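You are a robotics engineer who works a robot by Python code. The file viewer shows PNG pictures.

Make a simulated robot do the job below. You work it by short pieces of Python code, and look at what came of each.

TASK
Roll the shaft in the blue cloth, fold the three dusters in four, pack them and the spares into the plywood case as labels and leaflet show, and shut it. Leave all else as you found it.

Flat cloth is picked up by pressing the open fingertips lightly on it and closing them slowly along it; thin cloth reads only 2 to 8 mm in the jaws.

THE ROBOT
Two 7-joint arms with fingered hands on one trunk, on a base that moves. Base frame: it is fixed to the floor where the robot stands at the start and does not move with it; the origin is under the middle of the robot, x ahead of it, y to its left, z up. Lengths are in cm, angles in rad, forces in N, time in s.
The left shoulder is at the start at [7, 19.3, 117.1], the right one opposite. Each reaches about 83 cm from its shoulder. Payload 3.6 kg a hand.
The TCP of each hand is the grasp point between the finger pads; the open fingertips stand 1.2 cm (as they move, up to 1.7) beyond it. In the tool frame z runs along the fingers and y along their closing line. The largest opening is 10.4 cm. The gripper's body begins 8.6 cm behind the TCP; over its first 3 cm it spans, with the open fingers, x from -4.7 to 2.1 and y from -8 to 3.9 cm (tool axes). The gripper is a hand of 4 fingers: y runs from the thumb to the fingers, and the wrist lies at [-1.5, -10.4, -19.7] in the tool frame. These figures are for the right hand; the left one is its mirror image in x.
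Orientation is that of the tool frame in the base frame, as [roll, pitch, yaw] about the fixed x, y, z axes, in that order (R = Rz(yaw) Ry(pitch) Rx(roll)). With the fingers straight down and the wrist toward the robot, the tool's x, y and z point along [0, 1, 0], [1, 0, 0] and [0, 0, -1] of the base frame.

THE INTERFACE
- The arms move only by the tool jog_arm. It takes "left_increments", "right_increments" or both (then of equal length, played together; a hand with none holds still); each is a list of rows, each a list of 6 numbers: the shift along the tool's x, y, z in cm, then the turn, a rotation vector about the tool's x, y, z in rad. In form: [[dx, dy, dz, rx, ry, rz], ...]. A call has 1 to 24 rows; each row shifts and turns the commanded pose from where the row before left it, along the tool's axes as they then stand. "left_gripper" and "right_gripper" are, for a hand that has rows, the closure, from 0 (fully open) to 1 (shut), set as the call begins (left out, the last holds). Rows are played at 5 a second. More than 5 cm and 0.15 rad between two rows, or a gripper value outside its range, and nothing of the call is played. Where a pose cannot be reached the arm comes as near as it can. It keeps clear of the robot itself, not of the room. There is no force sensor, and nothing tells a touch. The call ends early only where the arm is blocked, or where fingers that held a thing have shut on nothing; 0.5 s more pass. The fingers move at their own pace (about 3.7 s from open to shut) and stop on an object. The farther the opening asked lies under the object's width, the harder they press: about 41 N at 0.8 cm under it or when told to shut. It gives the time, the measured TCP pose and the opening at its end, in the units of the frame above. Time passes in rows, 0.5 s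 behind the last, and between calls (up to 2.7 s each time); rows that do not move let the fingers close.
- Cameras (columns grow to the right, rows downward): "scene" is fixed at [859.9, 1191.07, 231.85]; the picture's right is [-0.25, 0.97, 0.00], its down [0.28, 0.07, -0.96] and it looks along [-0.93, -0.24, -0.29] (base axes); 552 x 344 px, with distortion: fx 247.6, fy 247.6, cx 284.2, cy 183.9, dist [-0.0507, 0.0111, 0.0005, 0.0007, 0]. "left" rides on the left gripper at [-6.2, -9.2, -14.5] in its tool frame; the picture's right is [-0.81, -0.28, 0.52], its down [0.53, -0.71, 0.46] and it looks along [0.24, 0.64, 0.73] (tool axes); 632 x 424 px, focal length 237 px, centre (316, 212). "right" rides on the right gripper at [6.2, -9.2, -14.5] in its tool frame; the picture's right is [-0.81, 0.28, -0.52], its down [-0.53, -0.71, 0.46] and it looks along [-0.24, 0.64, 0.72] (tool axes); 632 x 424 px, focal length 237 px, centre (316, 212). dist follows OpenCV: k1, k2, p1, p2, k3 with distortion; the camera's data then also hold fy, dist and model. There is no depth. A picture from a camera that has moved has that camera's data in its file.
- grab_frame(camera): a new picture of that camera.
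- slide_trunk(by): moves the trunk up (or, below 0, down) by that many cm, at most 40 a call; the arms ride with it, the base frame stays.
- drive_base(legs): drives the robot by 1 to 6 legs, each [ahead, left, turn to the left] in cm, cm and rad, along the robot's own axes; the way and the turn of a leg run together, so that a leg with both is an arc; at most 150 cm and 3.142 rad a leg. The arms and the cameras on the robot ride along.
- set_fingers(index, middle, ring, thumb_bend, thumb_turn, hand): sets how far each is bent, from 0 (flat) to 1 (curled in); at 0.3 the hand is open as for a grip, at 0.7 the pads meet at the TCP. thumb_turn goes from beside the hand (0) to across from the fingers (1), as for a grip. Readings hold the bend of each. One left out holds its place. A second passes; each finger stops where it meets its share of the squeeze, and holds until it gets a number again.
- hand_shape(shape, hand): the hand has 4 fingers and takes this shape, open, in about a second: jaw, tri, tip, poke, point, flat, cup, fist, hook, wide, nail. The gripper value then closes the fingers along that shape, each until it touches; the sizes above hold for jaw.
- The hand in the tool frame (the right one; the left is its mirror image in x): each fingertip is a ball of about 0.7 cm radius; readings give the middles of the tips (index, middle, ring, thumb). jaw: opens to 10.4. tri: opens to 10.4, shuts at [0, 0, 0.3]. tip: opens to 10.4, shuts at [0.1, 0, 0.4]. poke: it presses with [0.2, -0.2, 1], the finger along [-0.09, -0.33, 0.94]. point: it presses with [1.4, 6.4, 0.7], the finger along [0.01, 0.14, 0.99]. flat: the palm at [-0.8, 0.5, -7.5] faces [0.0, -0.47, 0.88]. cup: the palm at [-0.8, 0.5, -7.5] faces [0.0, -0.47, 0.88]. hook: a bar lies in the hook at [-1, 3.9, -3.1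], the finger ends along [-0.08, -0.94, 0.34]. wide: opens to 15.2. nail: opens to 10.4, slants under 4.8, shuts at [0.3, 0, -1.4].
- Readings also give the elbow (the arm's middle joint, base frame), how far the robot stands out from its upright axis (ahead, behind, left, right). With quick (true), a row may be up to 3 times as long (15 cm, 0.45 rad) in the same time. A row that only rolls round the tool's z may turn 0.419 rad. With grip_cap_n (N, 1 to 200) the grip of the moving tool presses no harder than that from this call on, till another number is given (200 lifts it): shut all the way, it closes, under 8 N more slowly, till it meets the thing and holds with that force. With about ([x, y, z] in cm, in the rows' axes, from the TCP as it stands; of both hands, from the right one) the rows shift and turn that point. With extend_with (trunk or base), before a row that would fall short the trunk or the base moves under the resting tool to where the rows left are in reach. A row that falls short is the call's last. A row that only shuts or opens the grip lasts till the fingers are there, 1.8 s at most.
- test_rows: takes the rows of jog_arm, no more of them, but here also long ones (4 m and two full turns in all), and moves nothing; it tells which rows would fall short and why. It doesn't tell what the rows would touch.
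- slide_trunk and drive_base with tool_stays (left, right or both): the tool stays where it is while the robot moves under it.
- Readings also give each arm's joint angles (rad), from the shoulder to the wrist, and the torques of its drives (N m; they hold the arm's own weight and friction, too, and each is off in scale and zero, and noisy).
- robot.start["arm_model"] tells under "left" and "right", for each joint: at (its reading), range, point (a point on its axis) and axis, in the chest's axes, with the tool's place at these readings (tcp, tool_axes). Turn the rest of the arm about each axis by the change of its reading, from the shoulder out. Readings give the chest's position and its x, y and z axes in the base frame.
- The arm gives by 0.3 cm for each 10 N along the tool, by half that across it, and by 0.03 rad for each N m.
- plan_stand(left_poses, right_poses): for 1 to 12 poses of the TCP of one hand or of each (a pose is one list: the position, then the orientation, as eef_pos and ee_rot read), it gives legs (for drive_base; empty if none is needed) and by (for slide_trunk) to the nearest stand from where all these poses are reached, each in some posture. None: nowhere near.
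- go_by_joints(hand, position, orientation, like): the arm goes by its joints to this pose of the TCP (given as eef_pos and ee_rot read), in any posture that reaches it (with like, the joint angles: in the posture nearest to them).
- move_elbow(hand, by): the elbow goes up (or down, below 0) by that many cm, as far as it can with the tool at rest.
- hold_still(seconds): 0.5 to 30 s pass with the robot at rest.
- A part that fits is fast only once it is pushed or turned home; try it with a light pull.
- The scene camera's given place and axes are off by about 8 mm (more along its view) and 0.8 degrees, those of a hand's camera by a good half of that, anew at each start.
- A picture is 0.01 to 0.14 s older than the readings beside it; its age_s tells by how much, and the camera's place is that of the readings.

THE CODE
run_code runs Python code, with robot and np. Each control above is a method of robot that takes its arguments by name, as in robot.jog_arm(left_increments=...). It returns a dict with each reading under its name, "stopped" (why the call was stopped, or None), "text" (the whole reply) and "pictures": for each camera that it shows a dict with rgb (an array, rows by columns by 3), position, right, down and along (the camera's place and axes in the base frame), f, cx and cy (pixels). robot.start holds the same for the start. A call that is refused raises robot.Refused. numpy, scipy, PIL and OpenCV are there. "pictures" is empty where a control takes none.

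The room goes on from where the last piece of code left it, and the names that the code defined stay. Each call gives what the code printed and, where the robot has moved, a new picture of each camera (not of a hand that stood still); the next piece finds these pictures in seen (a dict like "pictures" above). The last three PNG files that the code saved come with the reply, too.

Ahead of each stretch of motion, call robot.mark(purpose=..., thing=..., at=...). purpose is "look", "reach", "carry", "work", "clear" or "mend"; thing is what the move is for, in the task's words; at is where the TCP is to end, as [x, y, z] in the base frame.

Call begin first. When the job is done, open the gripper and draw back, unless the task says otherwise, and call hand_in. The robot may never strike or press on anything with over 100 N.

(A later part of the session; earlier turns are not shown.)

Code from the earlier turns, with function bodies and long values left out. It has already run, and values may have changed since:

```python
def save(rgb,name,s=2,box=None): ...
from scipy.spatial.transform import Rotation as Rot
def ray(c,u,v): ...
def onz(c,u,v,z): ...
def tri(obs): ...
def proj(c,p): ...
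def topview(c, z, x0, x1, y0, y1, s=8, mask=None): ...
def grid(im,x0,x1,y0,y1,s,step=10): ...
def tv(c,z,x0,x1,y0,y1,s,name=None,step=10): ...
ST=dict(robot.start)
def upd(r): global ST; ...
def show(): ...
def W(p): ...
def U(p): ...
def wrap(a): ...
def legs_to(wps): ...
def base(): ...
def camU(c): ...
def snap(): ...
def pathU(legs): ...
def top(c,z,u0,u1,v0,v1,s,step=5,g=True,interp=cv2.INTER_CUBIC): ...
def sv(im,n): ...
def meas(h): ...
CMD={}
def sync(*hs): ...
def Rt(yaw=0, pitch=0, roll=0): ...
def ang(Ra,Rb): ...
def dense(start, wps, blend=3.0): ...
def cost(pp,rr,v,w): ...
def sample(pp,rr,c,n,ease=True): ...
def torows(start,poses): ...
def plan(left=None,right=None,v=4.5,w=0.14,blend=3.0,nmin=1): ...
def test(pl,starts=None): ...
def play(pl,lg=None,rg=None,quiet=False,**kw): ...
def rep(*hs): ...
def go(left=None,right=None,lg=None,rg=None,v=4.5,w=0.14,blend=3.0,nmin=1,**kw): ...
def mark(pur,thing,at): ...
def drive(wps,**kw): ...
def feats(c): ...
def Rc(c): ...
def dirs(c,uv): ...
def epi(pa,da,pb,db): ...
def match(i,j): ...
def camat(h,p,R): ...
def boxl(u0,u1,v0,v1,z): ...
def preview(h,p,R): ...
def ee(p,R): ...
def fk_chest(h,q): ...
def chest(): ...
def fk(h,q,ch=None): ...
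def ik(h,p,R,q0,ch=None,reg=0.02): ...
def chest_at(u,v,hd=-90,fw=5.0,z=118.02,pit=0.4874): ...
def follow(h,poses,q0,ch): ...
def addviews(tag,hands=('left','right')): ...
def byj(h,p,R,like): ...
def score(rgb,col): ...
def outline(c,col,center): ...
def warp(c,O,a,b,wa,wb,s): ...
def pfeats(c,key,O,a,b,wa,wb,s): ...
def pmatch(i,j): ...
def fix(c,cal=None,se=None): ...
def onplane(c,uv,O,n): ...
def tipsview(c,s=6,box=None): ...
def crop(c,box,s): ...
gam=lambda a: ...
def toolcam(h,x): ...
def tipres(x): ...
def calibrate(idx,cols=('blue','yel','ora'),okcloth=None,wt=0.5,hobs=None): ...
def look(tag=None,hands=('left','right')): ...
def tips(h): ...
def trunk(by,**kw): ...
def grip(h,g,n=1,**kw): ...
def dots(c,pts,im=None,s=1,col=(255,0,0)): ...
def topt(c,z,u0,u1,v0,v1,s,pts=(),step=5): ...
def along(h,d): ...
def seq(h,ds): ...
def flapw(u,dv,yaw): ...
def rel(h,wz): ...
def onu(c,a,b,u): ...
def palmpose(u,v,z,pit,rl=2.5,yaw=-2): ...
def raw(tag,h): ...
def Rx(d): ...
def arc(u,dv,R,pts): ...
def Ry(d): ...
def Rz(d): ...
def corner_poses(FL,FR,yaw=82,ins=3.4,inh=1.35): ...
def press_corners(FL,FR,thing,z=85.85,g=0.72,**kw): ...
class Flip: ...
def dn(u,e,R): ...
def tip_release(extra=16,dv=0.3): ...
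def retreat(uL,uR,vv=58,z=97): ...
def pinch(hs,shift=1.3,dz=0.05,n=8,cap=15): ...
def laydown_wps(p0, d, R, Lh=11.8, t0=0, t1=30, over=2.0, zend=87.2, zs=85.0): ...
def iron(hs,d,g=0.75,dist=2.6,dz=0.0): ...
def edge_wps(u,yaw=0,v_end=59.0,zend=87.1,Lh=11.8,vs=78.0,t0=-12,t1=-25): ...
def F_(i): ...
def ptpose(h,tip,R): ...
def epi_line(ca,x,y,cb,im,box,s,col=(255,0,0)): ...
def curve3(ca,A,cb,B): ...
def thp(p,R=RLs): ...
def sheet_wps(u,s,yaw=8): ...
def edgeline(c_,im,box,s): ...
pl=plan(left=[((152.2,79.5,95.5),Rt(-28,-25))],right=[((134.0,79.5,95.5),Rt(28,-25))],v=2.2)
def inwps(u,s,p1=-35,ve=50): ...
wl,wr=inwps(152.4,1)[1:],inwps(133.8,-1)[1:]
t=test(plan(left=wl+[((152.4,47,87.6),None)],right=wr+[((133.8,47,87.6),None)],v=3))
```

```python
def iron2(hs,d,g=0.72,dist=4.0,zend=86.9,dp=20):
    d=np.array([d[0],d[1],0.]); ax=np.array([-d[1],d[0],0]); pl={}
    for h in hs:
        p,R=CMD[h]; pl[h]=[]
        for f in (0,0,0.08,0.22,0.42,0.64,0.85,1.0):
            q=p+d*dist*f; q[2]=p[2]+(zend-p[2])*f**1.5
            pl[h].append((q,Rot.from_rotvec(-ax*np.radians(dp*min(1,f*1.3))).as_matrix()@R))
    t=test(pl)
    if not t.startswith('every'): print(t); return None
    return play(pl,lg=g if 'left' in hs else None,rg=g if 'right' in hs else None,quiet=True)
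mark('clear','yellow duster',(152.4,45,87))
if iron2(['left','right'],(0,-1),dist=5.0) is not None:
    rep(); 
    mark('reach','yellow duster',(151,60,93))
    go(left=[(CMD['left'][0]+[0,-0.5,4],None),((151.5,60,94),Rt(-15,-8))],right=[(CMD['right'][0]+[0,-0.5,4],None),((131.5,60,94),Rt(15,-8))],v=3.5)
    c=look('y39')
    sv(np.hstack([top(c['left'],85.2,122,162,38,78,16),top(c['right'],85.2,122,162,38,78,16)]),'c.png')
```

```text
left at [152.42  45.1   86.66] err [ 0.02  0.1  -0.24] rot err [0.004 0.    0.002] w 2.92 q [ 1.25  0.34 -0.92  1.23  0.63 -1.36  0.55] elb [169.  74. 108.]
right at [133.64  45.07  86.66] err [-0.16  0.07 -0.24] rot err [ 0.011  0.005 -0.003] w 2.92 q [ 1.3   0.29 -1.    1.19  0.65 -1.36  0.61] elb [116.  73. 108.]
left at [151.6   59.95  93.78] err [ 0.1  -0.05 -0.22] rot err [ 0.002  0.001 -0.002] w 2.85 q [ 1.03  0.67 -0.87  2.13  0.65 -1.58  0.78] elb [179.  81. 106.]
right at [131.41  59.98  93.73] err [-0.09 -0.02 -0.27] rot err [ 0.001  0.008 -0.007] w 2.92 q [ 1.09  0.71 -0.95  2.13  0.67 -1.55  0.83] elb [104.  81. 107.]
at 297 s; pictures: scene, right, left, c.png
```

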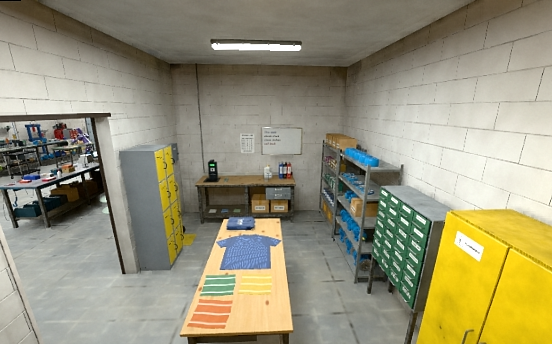

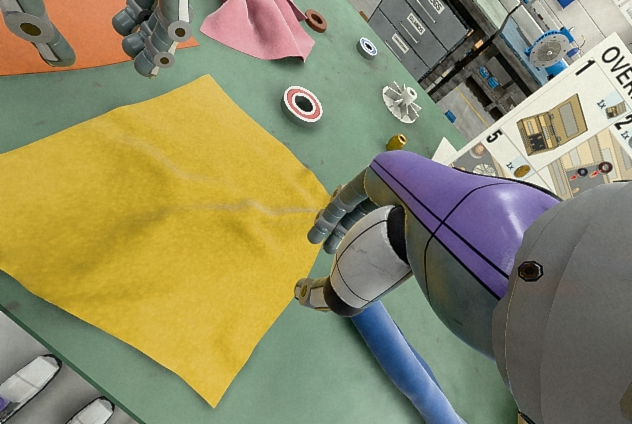

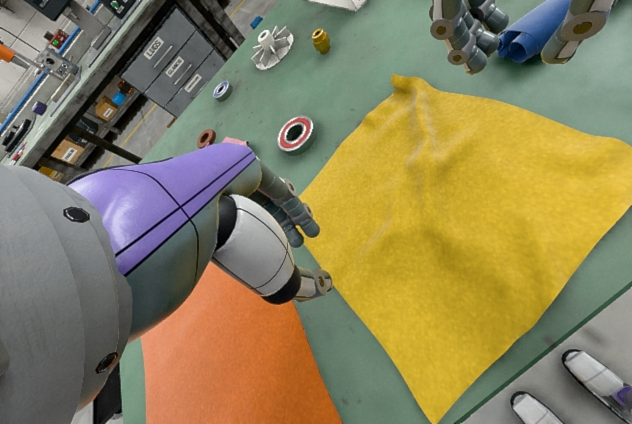

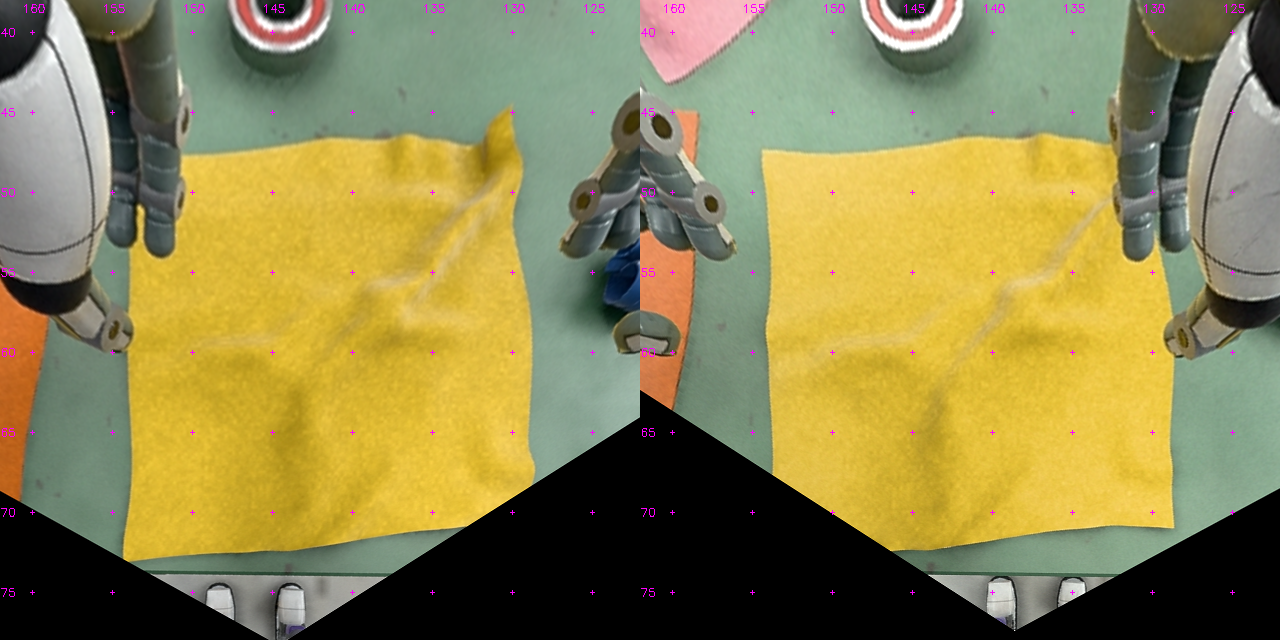

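```python
CMD['left']=(CMD['left'][0]+[0.08,0,-0.3],CMD['left'][1]); CMD['right']=(CMD['right'][0]+[-0.1,0,-0.3],CMD['right'][1])
def press2(pL,RL,pR,RR,thing,z=85.85,g=0.72,h=2.5,v=1.6):
    mark('reach',thing,(*pL,z))
    pl=plan(left=[((*pL,z+h),RL),((*pL,z),RL)],right=[((*pR,z+h),RR),((*pR,z),RR)],v=v,blend=1.2); t=test(pl)
    if not t.startswith('every'): print(t); return False
    play(pl,lg=g,rg=g); print(np.vstack([tips('left'),tips('right')]).round(2).tolist()); print(ST['left_fingertips'],ST['right_fingertips']); return True
if press2((150.7,60.1),Rt(0,0),(132.4,58.3),Rt(9,0),'yellow duster'):
    c=look('y40')
    sv(np.hstack([topt(c['left'],85.2,122,162,38,78,16,np.vstack([tips('left'),tips('right')])),topt(c['right'],85.2,122,162,38,78,16,np.vstack([tips('left'),tips('right')]))]),'c.png')
```

```text
left at [150.64  60.09  86.24] err [-0.06 -0.01  0.39] rot err [ 0.002  0.005 -0.002] w 2.86 q [ 0.84  0.62 -0.99  2.08  0.2  -1.48  1.08] elb [177.  85. 102.]
right at [132.41  58.3   86.24] err [ 0.01 -0.    0.39] rot err [-0.     0.005 -0.007] w 2.95 q [ 0.93  0.67 -1.04  2.03  0.31 -1.33  0.97] elb [105.  84. 104.]
[[150.0, 58.01, 85.85], [151.72, 57.97, 85.78], [153.3, 57.83, 86.07], [150.63, 62.4, 85.96], [133.25, 56.19, 85.94], [131.7, 55.92, 85.85], [130.01, 55.7, 86.16], [132.06, 60.62, 85.88]]
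[[-0.64, 2.08, 0.39], [1.09, 2.12, 0.45], [2.66, 2.26, 0.15], [-0.01, -2.31, 0.28]] [[0.51, 2.21, 0.3], [-1.06, 2.24, 0.39], [-2.77, 2.21, 0.09], [0.0, -2.35, 0.36]]
at 299 s; pictures: scene, right, left, c.png
```

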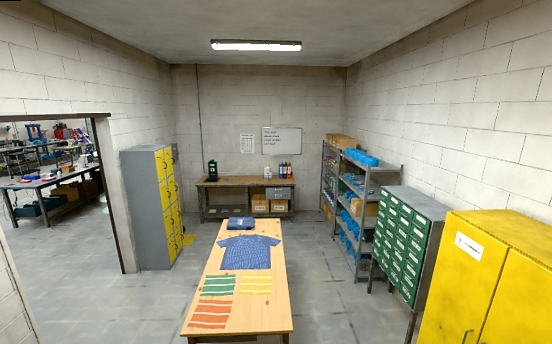

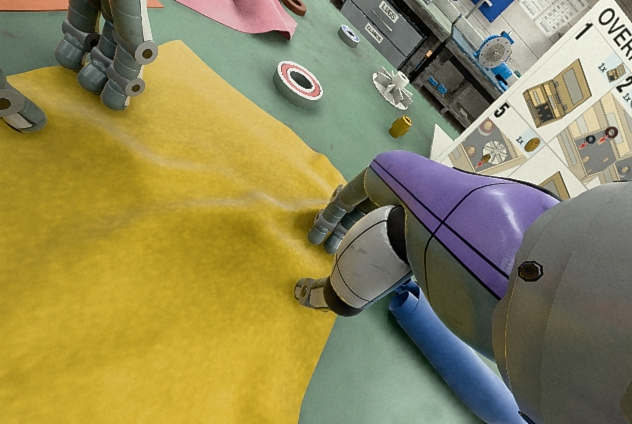

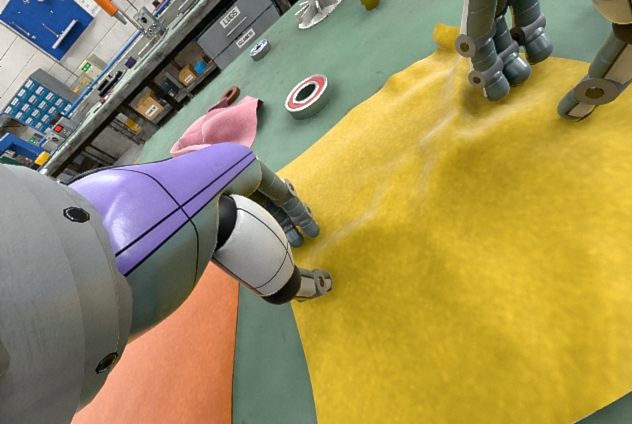

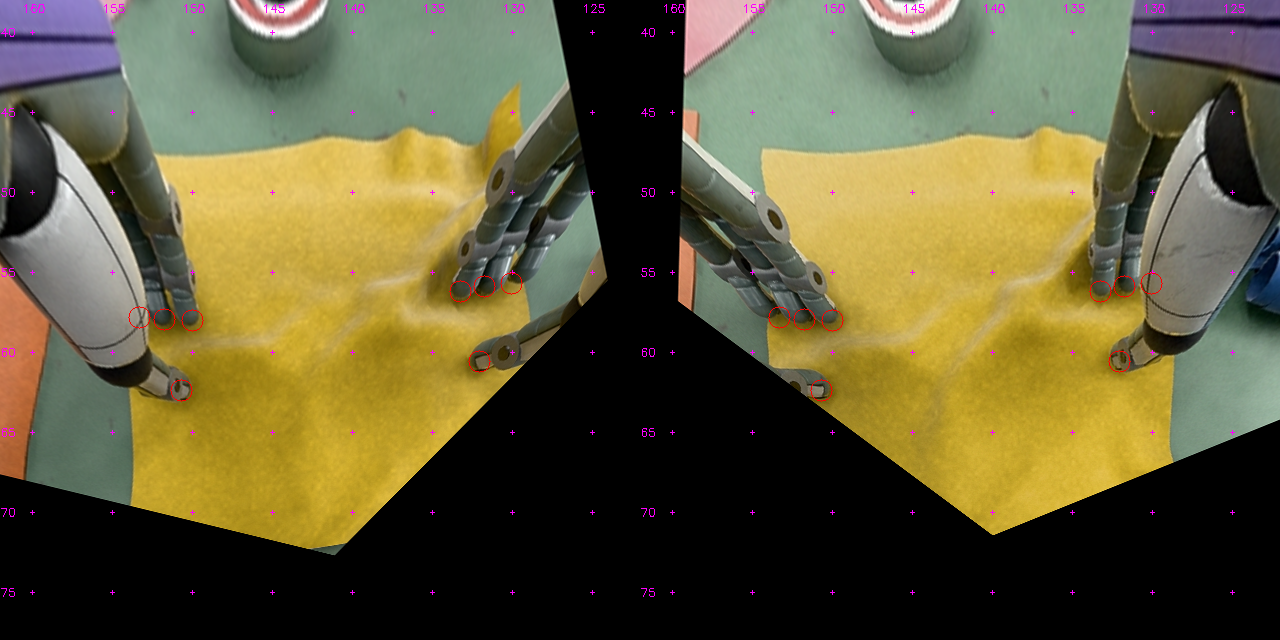

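```python
mark('work','yellow duster',(150.7,57,100.3))
pinch(['left','right'],shift=0,dz=0.08,n=8)
pL,pR=CMD['left'][0],CMD['right'][0]; sep=np.linalg.norm((pL-pR)[:2]); print(sep)
go(left=[(pL+[0,0,4],None),((pL[0]+0.1,57,100.3),Rt(-4,0))],right=[(pR+[0,0,4],None),((pL[0]+0.1-sep,57,100.3),Rt(4,0))],v=2.2)
print(ST['left_fingertips'],ST['right_fingertips'])
c=look('y41'); cl,cr=c['left'],c['right']
sv(crop(cl,(270,60,632,400),2.8),'a.png'); sv(crop(cr,(0,60,362,400),2.8),'b.png')
```

```text
left at [150.51  60.17  86.27] err [-0.19  0.07  0.5 ] rot err [ 0.006  0.009 -0.004] w 0.0 q [ 0.85  0.62 -0.99  2.08  0.2  -1.48  1.08] elb [177.  85. 102.]
right at [132.48  58.31  86.26] err [0.08 0.01 0.49] rot err [ 0.001  0.004 -0.007] w 0.0 q [ 0.93  0.67 -1.04  2.03  0.32 -1.33  0.97] elb [105.  83. 104.]
left [[-0.62, 0.34, 0.4], [1.1, 0.07, 0.45], [2.85, 0.07, 0.09], [0.19, -0.92, 0.4]]
right [[0.27, 0.38, 0.41], [-1.16, 0.14, 0.41], [-2.81, -0.12, 0.07], [-0.13, -0.86, 0.33]]
18.38831150486633
left at [150.79  56.98 100.35] err [-0.01 -0.02  0.05] rot err [0.002 0.007 0.   ] w 0.0 q [ 1.13  0.58 -0.82  2.17  0.53 -1.76  0.94] elb [176.  78. 107.]
right at [132.51  56.95 100.39] err [ 0.1  -0.05  0.09] rot err [ 0.003  0.007 -0.003] w 0.0 q [ 1.19  0.61 -0.89  2.17  0.56 -1.74  0.99] elb [106.  78. 108.]
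[[-0.51, 0.48, 0.39], [1.1, 0.07, 0.45], [2.74, 0.04, 0.11], [0.19, -0.92, 0.4]] [[0.27, 0.38, 0.41], [-1.16, 0.14, 0.41], [-2.81, -0.12, 0.07], [-0.13, -0.86, 0.33]]
at 305 s; pictures: scene, right, left, a.png, b.png
```

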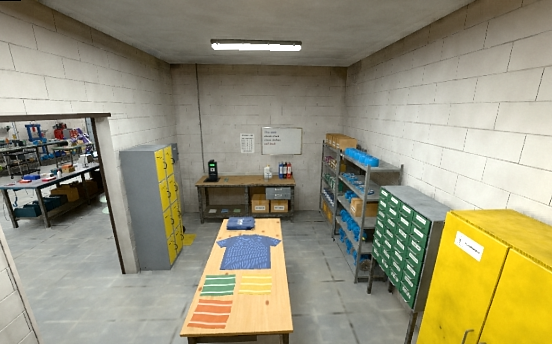

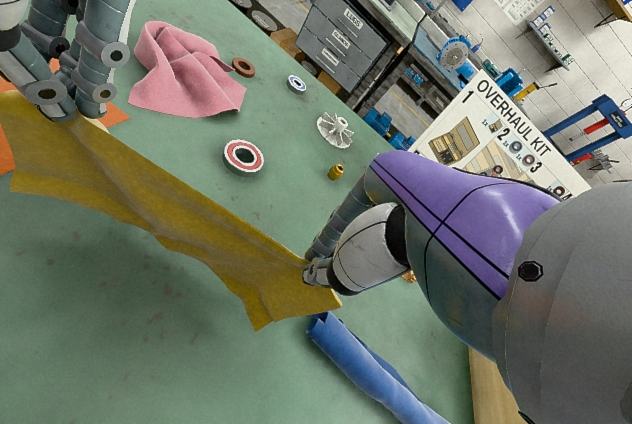

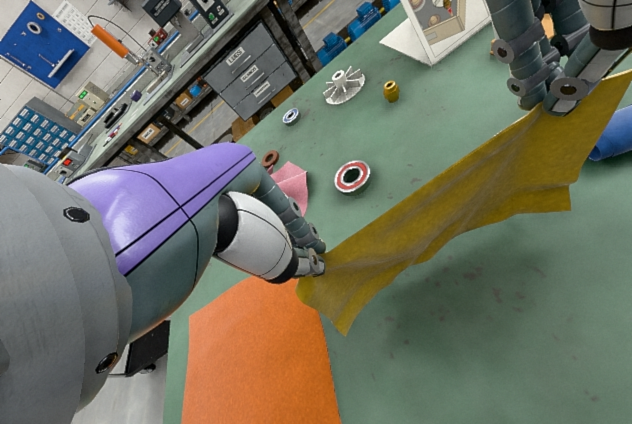

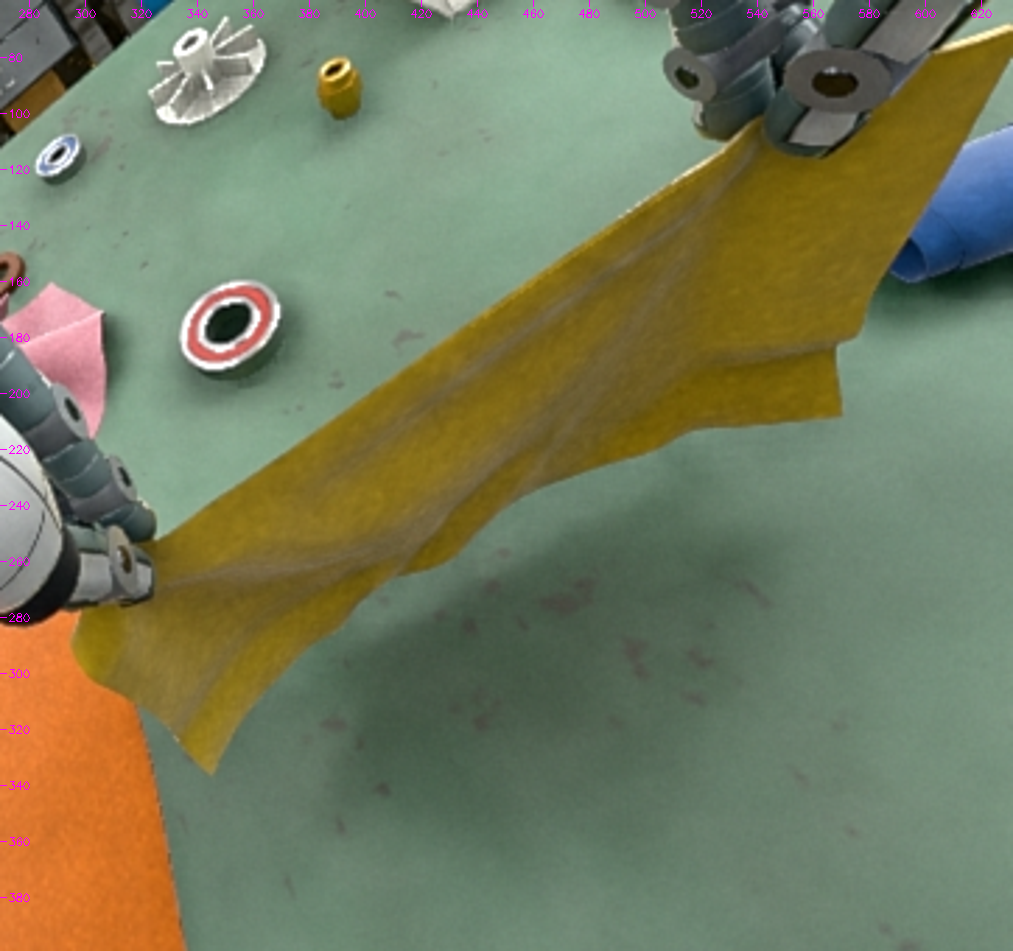

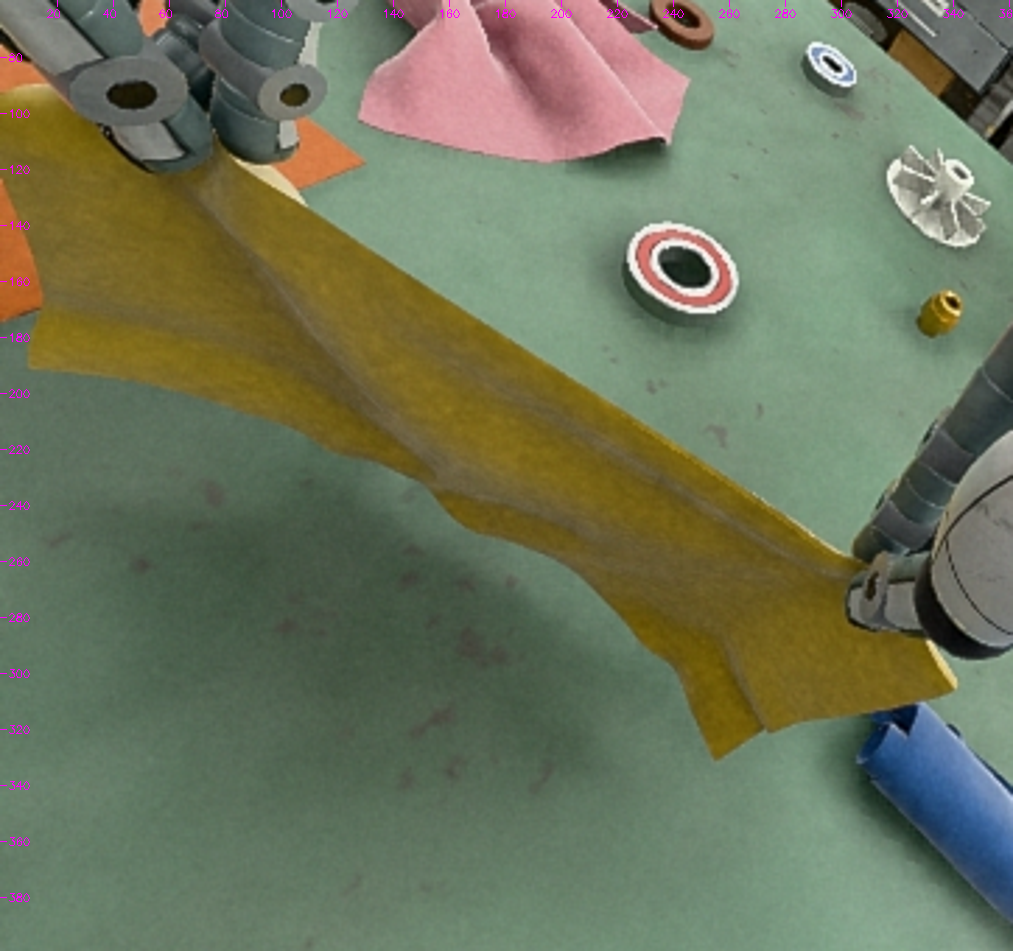

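```python
def fold_edge(u,s,ve=53,y0=5,z0=100.3):
    Y=lambda y,p:Rt(-s*y,p)
    return [((u,76,z0),Y(28,-20)),((u,79.5,z0-2),Y(30,-25)),((u,79.5,93),Y(25,-25)),((u,72,91.8),Y(15,-25)),((u,ve+3,88.2),Y(y0,-27)),((u,ve,87.1),Y(y0,-28))]
wl,wr=fold_edge(151.7,1),fold_edge(133.4,-1)
pl=plan(left=wl,right=wr,v=2.8,blend=2.5); t=test(pl); print(len(pl['left']),t[:300])
if t.startswith('every'):
    mark('work','yellow duster',wl[-1][0]); play(pl); print(ST['left_fingertips'],ST['right_fingertips'])
    c=look('y42')
    sv(np.hstack([top(c['left'],85.3,122,162,38,78,16),top(c['right'],85.3,122,162,38,78,16)]),'c.png')
```

```text
21 left hand would fall short: row 7, 8, 9 (row 7: joint 4 at its end (1 is at the shoulder); short by 1.4 cm and 0.052 rad; another posture of the arm reaches the last pose; with extend_with the robot looks for a place from which the rows are in reach)
right hand would fall short: row 8, 9 (row 8: joi
at 305 s; pictures: scene
```

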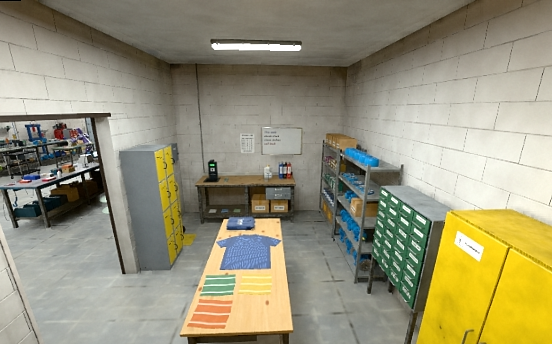

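```python
def fold_edge(u,s,ve=53,y0=5,z0=100.3,vs=79,yy=32,pp=-36):
    Y=lambda y,p:Rt(-s*y,p)
    return [((u,vs-3,z0),Y(yy,pp+3)),((u,vs,z0-2),Y(yy,pp)),((u,vs,93),Y(yy-6,pp)),((u,72,91.8),Y(15,-30)),((u,ve+3,88.2),Y(y0,-28)),((u,ve,87.1),Y(y0,-28))]
for yy,pp in ((30,-36),(38,-36),(30,-42)):
    wl,wr=fold_edge(151.7,1,yy=yy,pp=pp),fold_edge(133.4,-1,yy=yy,pp=pp)
    pl=plan(left=wl,right=wr,v=2.8,blend=2.5); t=test(pl); print(yy,pp,len(pl['left']),t[:200])
```

```text
30 -36 21 every row is in reach
left fingertips at the last pose, as now bent (base frame): [[125.7, 99.2, 86.6], [127.2, 99.9, 86.7], [128.7, 100.2, 87.0], [126.0, 100.5, 87.2]]
right fingertips at the last po
38 -36 21 every row is in reach
left fingertips at the last pose, as now bent (base frame): [[125.7, 99.2, 86.6], [127.2, 99.9, 86.8], [128.7, 100.2, 87.1], [126.0, 100.5, 87.2]]
right fingertips at the last po
30 -42 21 every row is in reach
left fingertips at the last pose, as now bent (base frame): [[125.7, 99.2, 86.6], [127.2, 99.9, 86.8], [128.7, 100.2, 87.1], [126.0, 100.5, 87.2]]
right fingertips at the last po
at 305 s; pictures: scene
```

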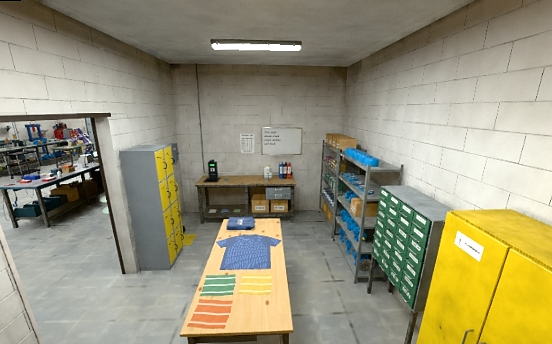

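```python
wl,wr=fold_edge(151.7,1,yy=30),fold_edge(133.4,-1,yy=30)
mark('work','yellow duster',wl[-1][0]); go(left=wl,right=wr,v=2.6,blend=2.5); print(ST['left_fingertips'],ST['right_fingertips'])
c=look('y42')
sv(np.hstack([top(c['left'],85.3,122,162,38,78,16),top(c['right'],85.3,122,162,38,78,16)]),'c.png')
```

```text
left at [151.59  53.05  87.2 ] err [-0.11  0.05  0.1 ] rot err [0.005 0.006 0.002] w 0.0 q [ 1.43  0.5  -1.3   1.41  1.04 -1.41  0.79] elb [173.  73. 112.]
right at [133.34  53.02  87.16] err [-0.06  0.02  0.06] rot err [ 0.008  0.009 -0.006] w 0.0 q [ 1.45  0.45 -1.34  1.39  1.04 -1.42  0.83] elb [111.  73. 112.]
[[-0.51, 0.48, 0.39], [1.1, 0.07, 0.45], [2.74, 0.04, 0.11], [0.19, -0.92, 0.4]] [[0.27, 0.38, 0.41], [-1.25, 0.18, 0.44], [-2.81, -0.12, 0.07], [-0.13, -0.86, 0.33]]
at 309 s; pictures: scene, right, left, c.png
```

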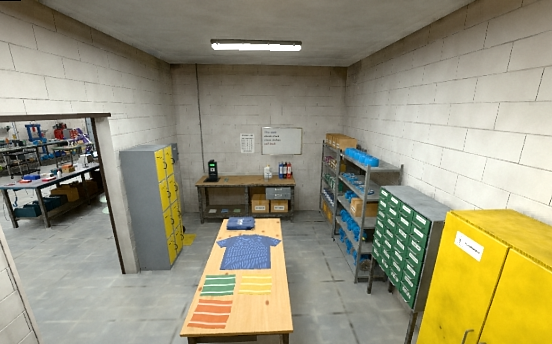

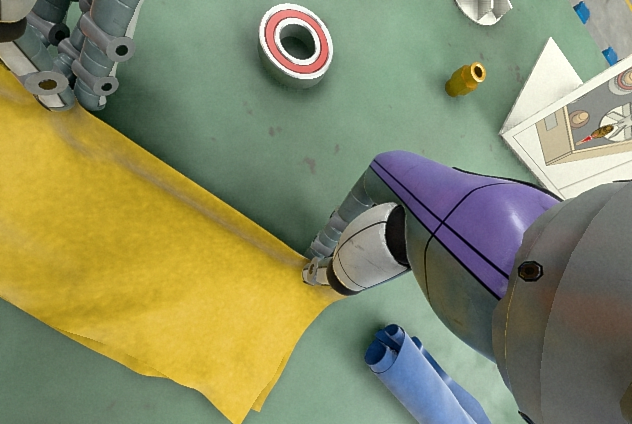

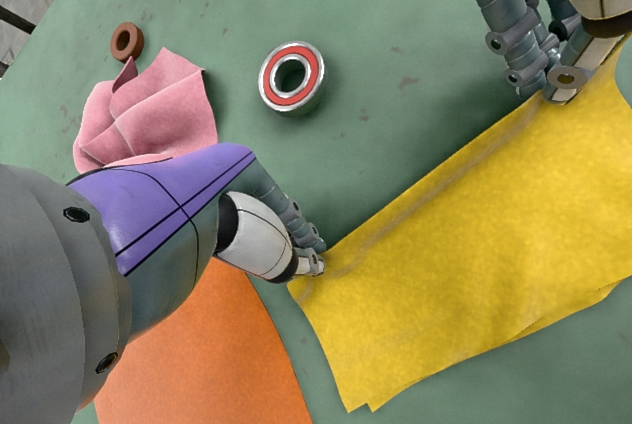

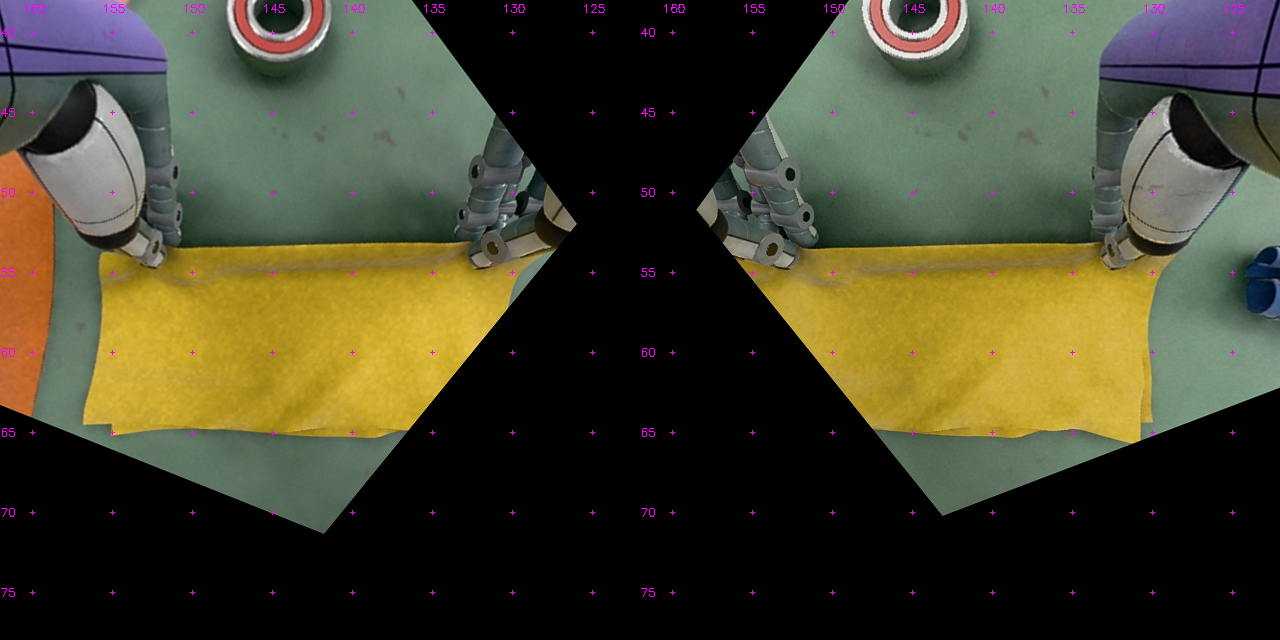

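```python
mark('clear','yellow duster',(151.7,49.5,87))
if iron2(['left','right'],(0,-1),g=0.69,dist=3.5,zend=86.9,dp=10) is not None:
    mark('reach','yellow duster',(152,54.8,95))
    pl=plan(left=[(CMD['left'][0]+[0,-0.5,4],None),((153,54.5,96),Rt(-70,0))],right=[(CMD['right'][0]+[0,-0.5,4],None),((134,60,96),Rt(70,0))],v=3.5)
    t=test(pl); print(t[:100])
    if t.startswith('every'):
        play(pl); c=look('y43')
        sv(np.hstack([top(c['left'],85.3,124,162,45,72,18),top(c['right'],85.3,124,162,45,72,18)]),'c.png')
```

```text
every row is in reach
left fingertips at the last pose, as now bent (base frame): [[124.7, 100.3, 95
left at [152.99  54.46  96.04] err [-0.01 -0.04  0.04] rot err [-0.001  0.001  0.002] w 3.4 q [ 1.42  0.84 -1.18  1.73  1.54 -1.04 -0.48] elb [182.  78. 115.]
right at [134.05  59.98  96.07] err [ 0.05 -0.02  0.07] rot err [ 0.001  0.011 -0.001] w 3.33 q [ 1.44  0.87 -1.28  1.97  1.39 -0.99 -0.21] elb [100.  79. 116.]
at 315 s; pictures: scene, right, left, c.png
```

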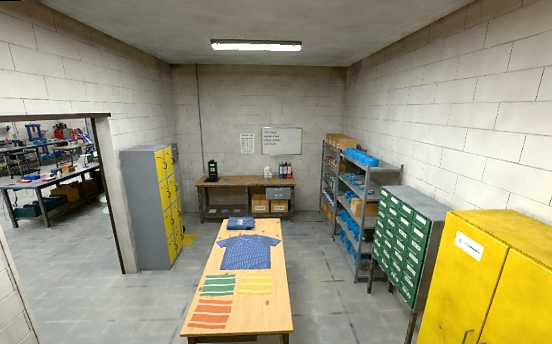

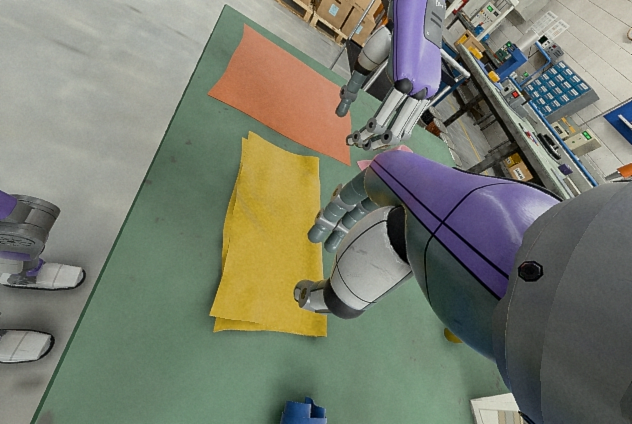

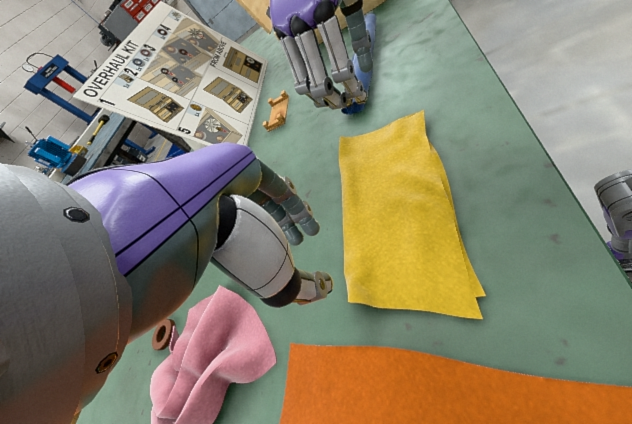

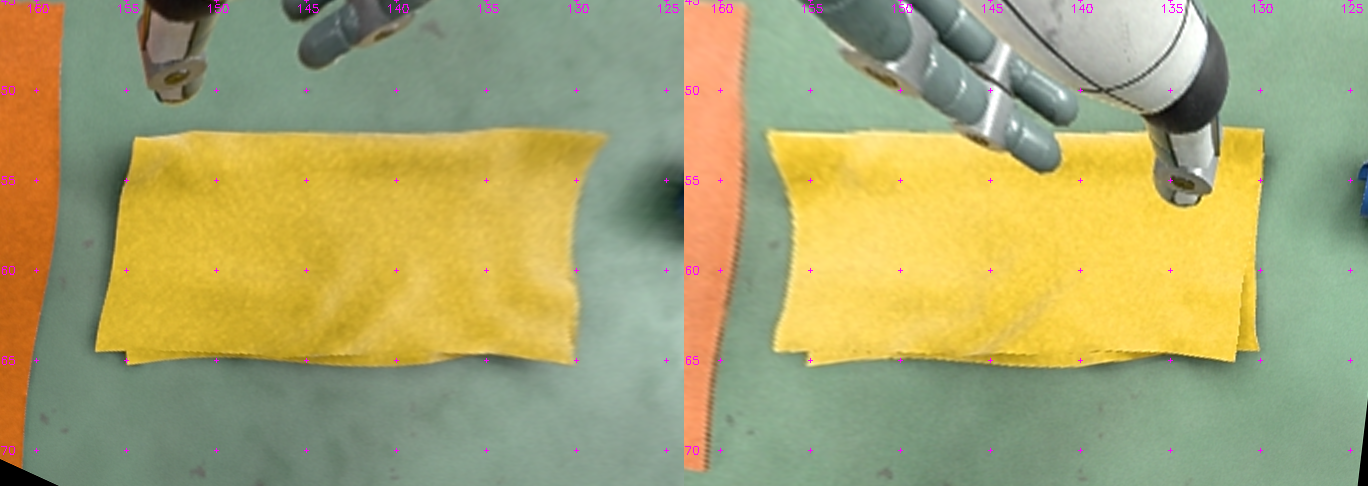

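```python
cl,cr=c['left'],c['right']
def t2(z,pl_,pr_):
    a=proj(cl,np.array([*pl_,z]))[0]; b=proj(cr,np.array([*pr_,z]))[0]; return tri([(cl,*a),(cr,*b)])
for n,a,b in (('FL',(154.5,52.6),(157.4,52.2)),('FR',(128.2,52.4),(129.8,52.1)),('NLtop',(156.7,64.5),(157.0,64.45)),('NLbot',(154.95,65.2),(155.2,65.3)),('NRtop',(130.1,65.15),(131.4,65.05))):
    print(n,t2(85.3,a,b))
RLf,RRf=Rt(-88,0),Rt(88,0)
for vl,vr in ((54.9,63.1),(54.7,63.4)):
    pl=plan(left=[((143,vl,90),RLf),((143,vl,86),RLf)],right=[((143,vr,90),RRf),((143,vr,86),RRf)],v=2.5)
    print(test(pl)[:300])
```

```text
FL (array([154.94,  53.57,  87.44]), [0.02, 0.02])
FR (array([129.72,  52.93,  86.52]), [0.02, 0.02])
NLtop (array([156.73,  64.49,  85.54]), [0.0, 0.0])
NLbot (array([154.99,  65.26,  85.48]), [0.07, 0.07])
NRtop (array([131.27,  65.14,  86.27]), [0.05, 0.05])
every row is in reach
left fingertips at the last pose, as now bent (base frame): [[114.9, 98.2, 85.7], [115.5, 96.6, 85.7], [116.0, 95.1, 86.1], [119.6, 99.4, 85.8]]
right fingertips at the last pose, as now bent (base frame): [[116.7, 107.4, 85.6], [117.2, 105.8, 85.6], [117.8, 104.2, 86.0], [112.
every row is in reach
left fingertips at the last pose, as now bent (base frame): [[115.0, 98.0, 85.7], [115.6, 96.4, 85.7], [116.1, 94.9, 86.1], [119.7, 99.2, 85.8]]
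right fingertips at the last pose, as now bent (base frame): [[116.6, 107.7, 85.6], [117.1, 106.1, 85.6], [117.7, 104.5, 86.0], [112.
at 315 s; pictures: scene
```

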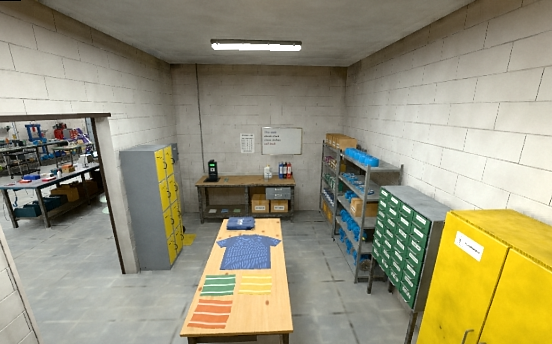

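```python
RLf,RRf=Rt(-91,0),Rt(87,0)
pL,pR=(142.65,54.9),(143.15,63.2); z=85.88
mark('reach','yellow duster',(*pL,z))
pl=plan(left=[((147,54.6,92.5),Rt(-85,0)),((*pL,89.3),RLf),((*pL,z),RLf)],right=[((138,63.4,92.5),Rt(83,0)),((*pR,89.3),RRf),((*pR,z),RRf)],v=1.9,blend=1.5); t=test(pl); print(t[:60])
if t.startswith('every'):
    play(pl,lg=0.67,rg=0.67); print(np.vstack([tips('left'),tips('right')]).round(2).tolist()); print(ST['left_fingertips'],ST['right_fingertips'])
    c=look('y44')
```

```text
every row is in reach
left fingertips at the last pose, as n
left at [142.54  54.95  86.24] err [-0.11  0.05  0.36] rot err [0.003 0.004 0.006] w 3.55 q [ 1.35  0.47 -1.27  1.36  1.58 -1.04 -0.9 ] elb [173.  74. 110.]
right at [143.26  63.19  86.3 ] err [ 0.11 -0.01  0.42] rot err [ 0.003  0.003 -0.003] w 3.52 q [ 1.33  0.58 -1.41  1.76  1.33 -0.9  -0.46] elb [108.  76. 110.]
[[140.3, 55.56, 85.78], [140.17, 53.91, 86.02], [140.07, 52.25, 86.2], [145.03, 54.97, 85.93], [145.6, 63.65, 85.92], [145.58, 62.0, 85.84], [145.59, 60.26, 86.23], [140.74, 63.28, 86.05]]
[[-0.59, 2.25, 0.47], [1.06, 2.36, 0.23], [2.72, 2.44, 0.04], [-0.05, -2.49, 0.3]] [[0.59, 2.31, 0.37], [-1.06, 2.39, 0.45], [-2.8, 2.49, 0.05], [-0.05, -2.52, 0.26]]
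at 317 s; pictures: scene, right, left
```

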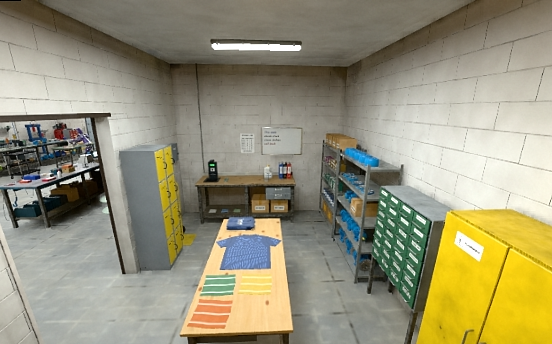

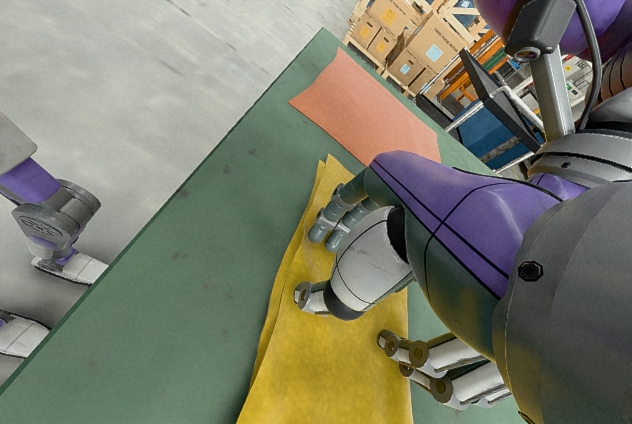

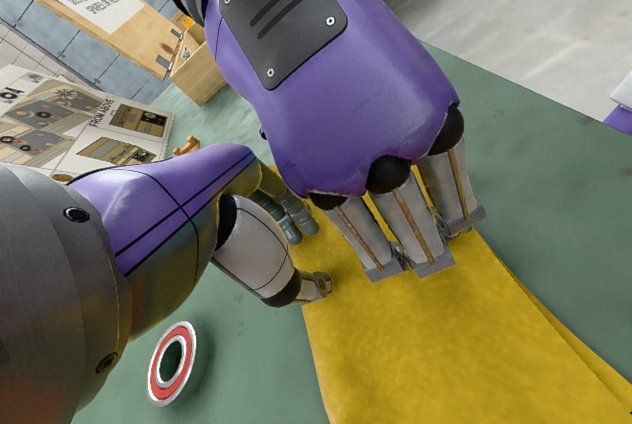

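```python
mark('work','yellow duster',(155,57.5,99.5))
pinch(['left','right'],shift=0,dz=0.08,n=8)
pL,pR=CMD['left'][0],CMD['right'][0]; sep=np.linalg.norm((pL-pR)[:2]); print(sep)
pl=plan(left=[(pL+[0,0,5],None),((147,56,97),None),((155,57.5,99.5),Rt(-90,0))],right=[(pR+[0,0,5],None),((147.2,56+sep,97),None),((155,57.5+sep,99.5),Rt(90,0))],v=2.2); t=test(pl); print(t[:300])
if t.startswith('every'):
    play(pl); print(ST['left_fingertips'],ST['right_fingertips'])
    c=look('y45'); cl,cr=c['left'],c['right']
```

```text
left at [142.46  55.08  86.28] err [-0.19  0.18  0.48] rot err [0.005 0.002 0.004] w 0.0 q [ 1.35  0.47 -1.28  1.37  1.57 -1.04 -0.9 ] elb [173.  74. 110.]
right at [143.33  63.07  86.37] err [ 0.18 -0.13  0.57] rot err [-0.003  0.004 -0.003] w 0.0 q [ 1.33  0.58 -1.41  1.76  1.33 -0.9  -0.46] elb [108.  76. 110.]
left [[-0.19, 0.48, 0.39], [0.96, 0.27, 0.33], [2.67, 0.01, 0.05], [0.22, -0.93, 0.33]]
right [[0.76, 0.21, 0.37], [-1.15, 0.09, 0.5], [-2.89, -0.01, 0.07], [-0.13, -1.4, 0.28]]
8.315046602394967
every row is in reach
left fingertips at the last pose, as now bent (base frame): [[127.4, 104.8, 99.2], [127.9, 103.7, 99.3], [128.7, 102.2, 99.6], [128.7, 104.9, 99.3]]
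right fingertips at the last pose, as now bent (base frame): [[125.2, 113.4, 99.0], [125.7, 111.6, 98.9], [126.2, 110.0, 99.4], [
left at [155.01  57.51  99.61] err [0.01 0.01 0.11] rot err [ 0.002  0.002 -0.004] w 0.0 q [ 1.48  0.88 -1.14  1.71  1.79 -1.25 -0.86] elb [183.  79. 117.]
right at [155.15  65.68  99.4 ] err [ 0.15 -0.14 -0.1 ] rot err [ 0.003  0.013 -0.007] w 0.0 q [ 1.58  0.27 -1.37  1.8   1.34 -1.11 -0.1 ] elb [117.  70. 115.]
[[-0.19, 0.48, 0.39], [0.96, 0.27, 0.33], [2.67, 0.01, 0.05], [0.22, -0.93, 0.33]] [[0.75, 0.11, 0.43], [-1.11, 0.19, 0.59], [-2.89, -0.01, 0.07], [-0.13, -1.4, 0.28]]
at 325 s; pictures: scene, right, left
```

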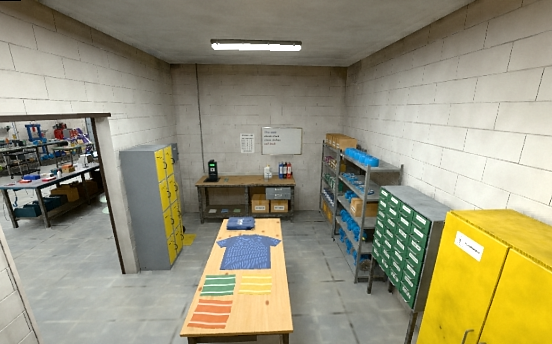

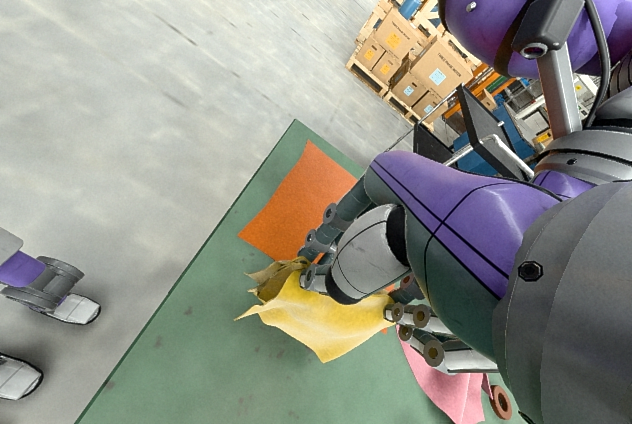

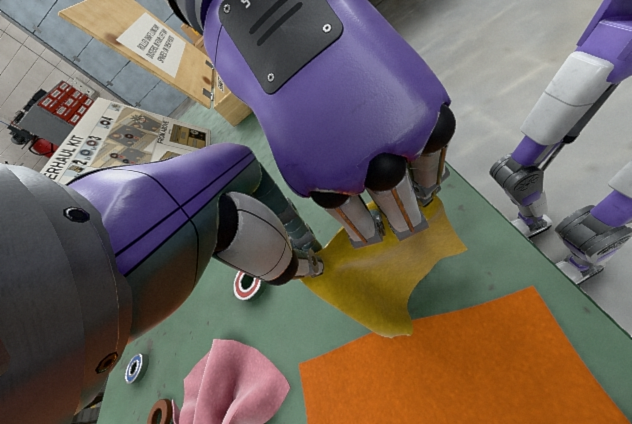

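```python
c=look('y46'); cl,cr=c['left'],c['right']
sv(crop(cl,(280,180,490,360),5),'a.png'); sv(crop(cr,(215,230,425,380),5),'b.png')
```

```text
at 325 s; pictures: a.png, b.png
```

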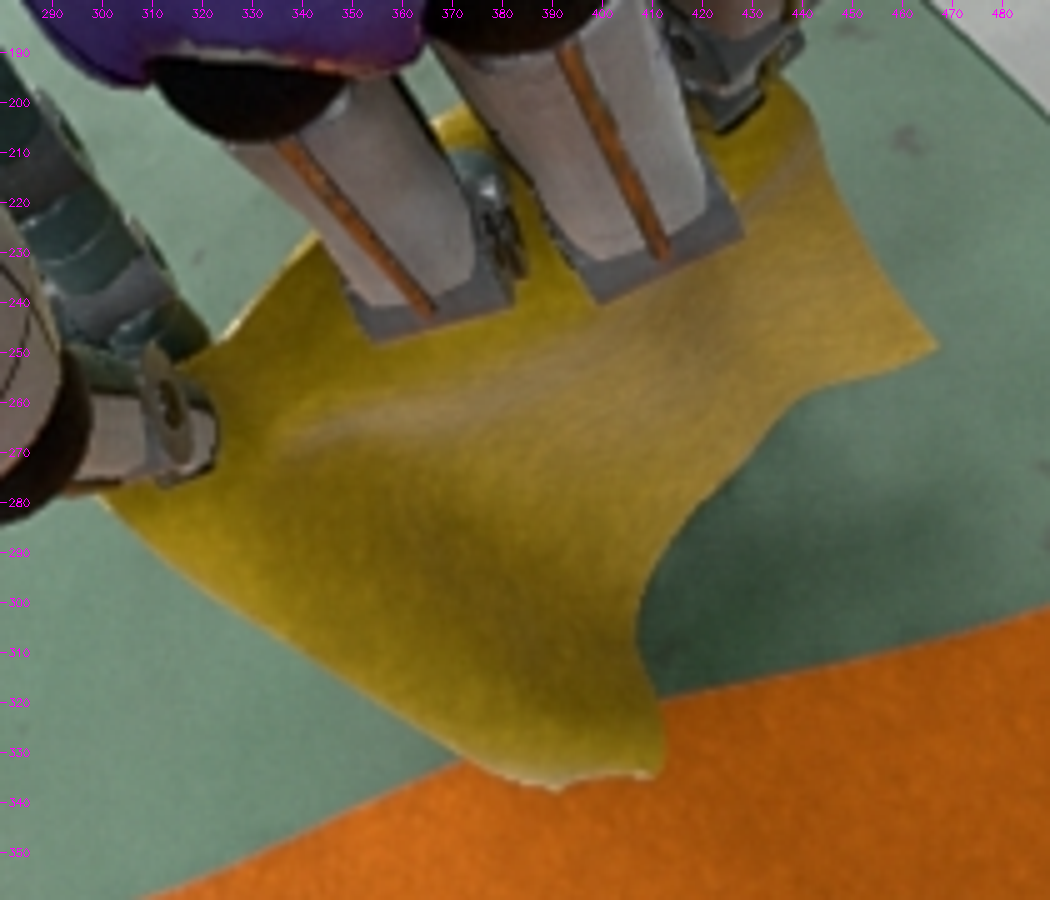

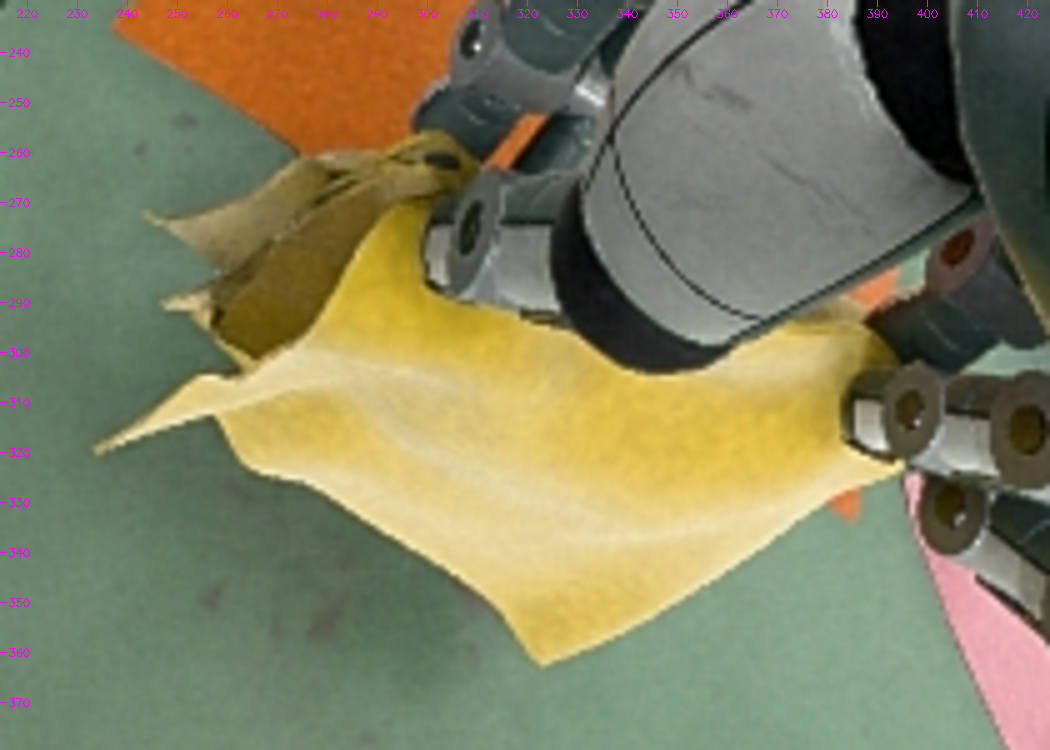

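```python
def onsph(c_,x,y,C,r):
    o,d=ray(c_,x,y); b=d@(o-C); disc=b*b-((o-C)@(o-C)-r*r)
    return (o+d*(-b+np.sqrt(max(disc,0)))).round(1)
PL,PR=tips('left')[3],tips('right')[3]; print(PL.round(1),PR.round(1))
for r_ in (11,12): print(onsph(cr,322,362,PL,r_),onsph(cr,233,320,PR,r_),onsph(cr,247,290,PR,r_),onsph(cr,243,272,PR,r_),onsph(cl,410,335,PL,r_),onsph(cl,467,249,PR,r_))
print(tri([(cl,467,249),(cr,243,272)]))
```

```text
[155.9  57.3  99.3] [153.7  65.6  99.1]
[151.1  57.2  89.4] [151.4  67.4  88.5] [154.6  67.4  88.3] [155.9  68.7  88.8] [161.1  59.9  89.9] [156.5  68.2  88.8]
[151.3  56.5  88.2] [151.6  67.2  87.4] [154.9  67.2  87.3] [156.3  68.6  87.8] [160.9  59.7  88.6] [156.2  68.4  87.7]
(array([156.23,  68.47,  87.78]), [0.09, 0.09])
at 325 s; pictures: none, as the robot has not moved
```

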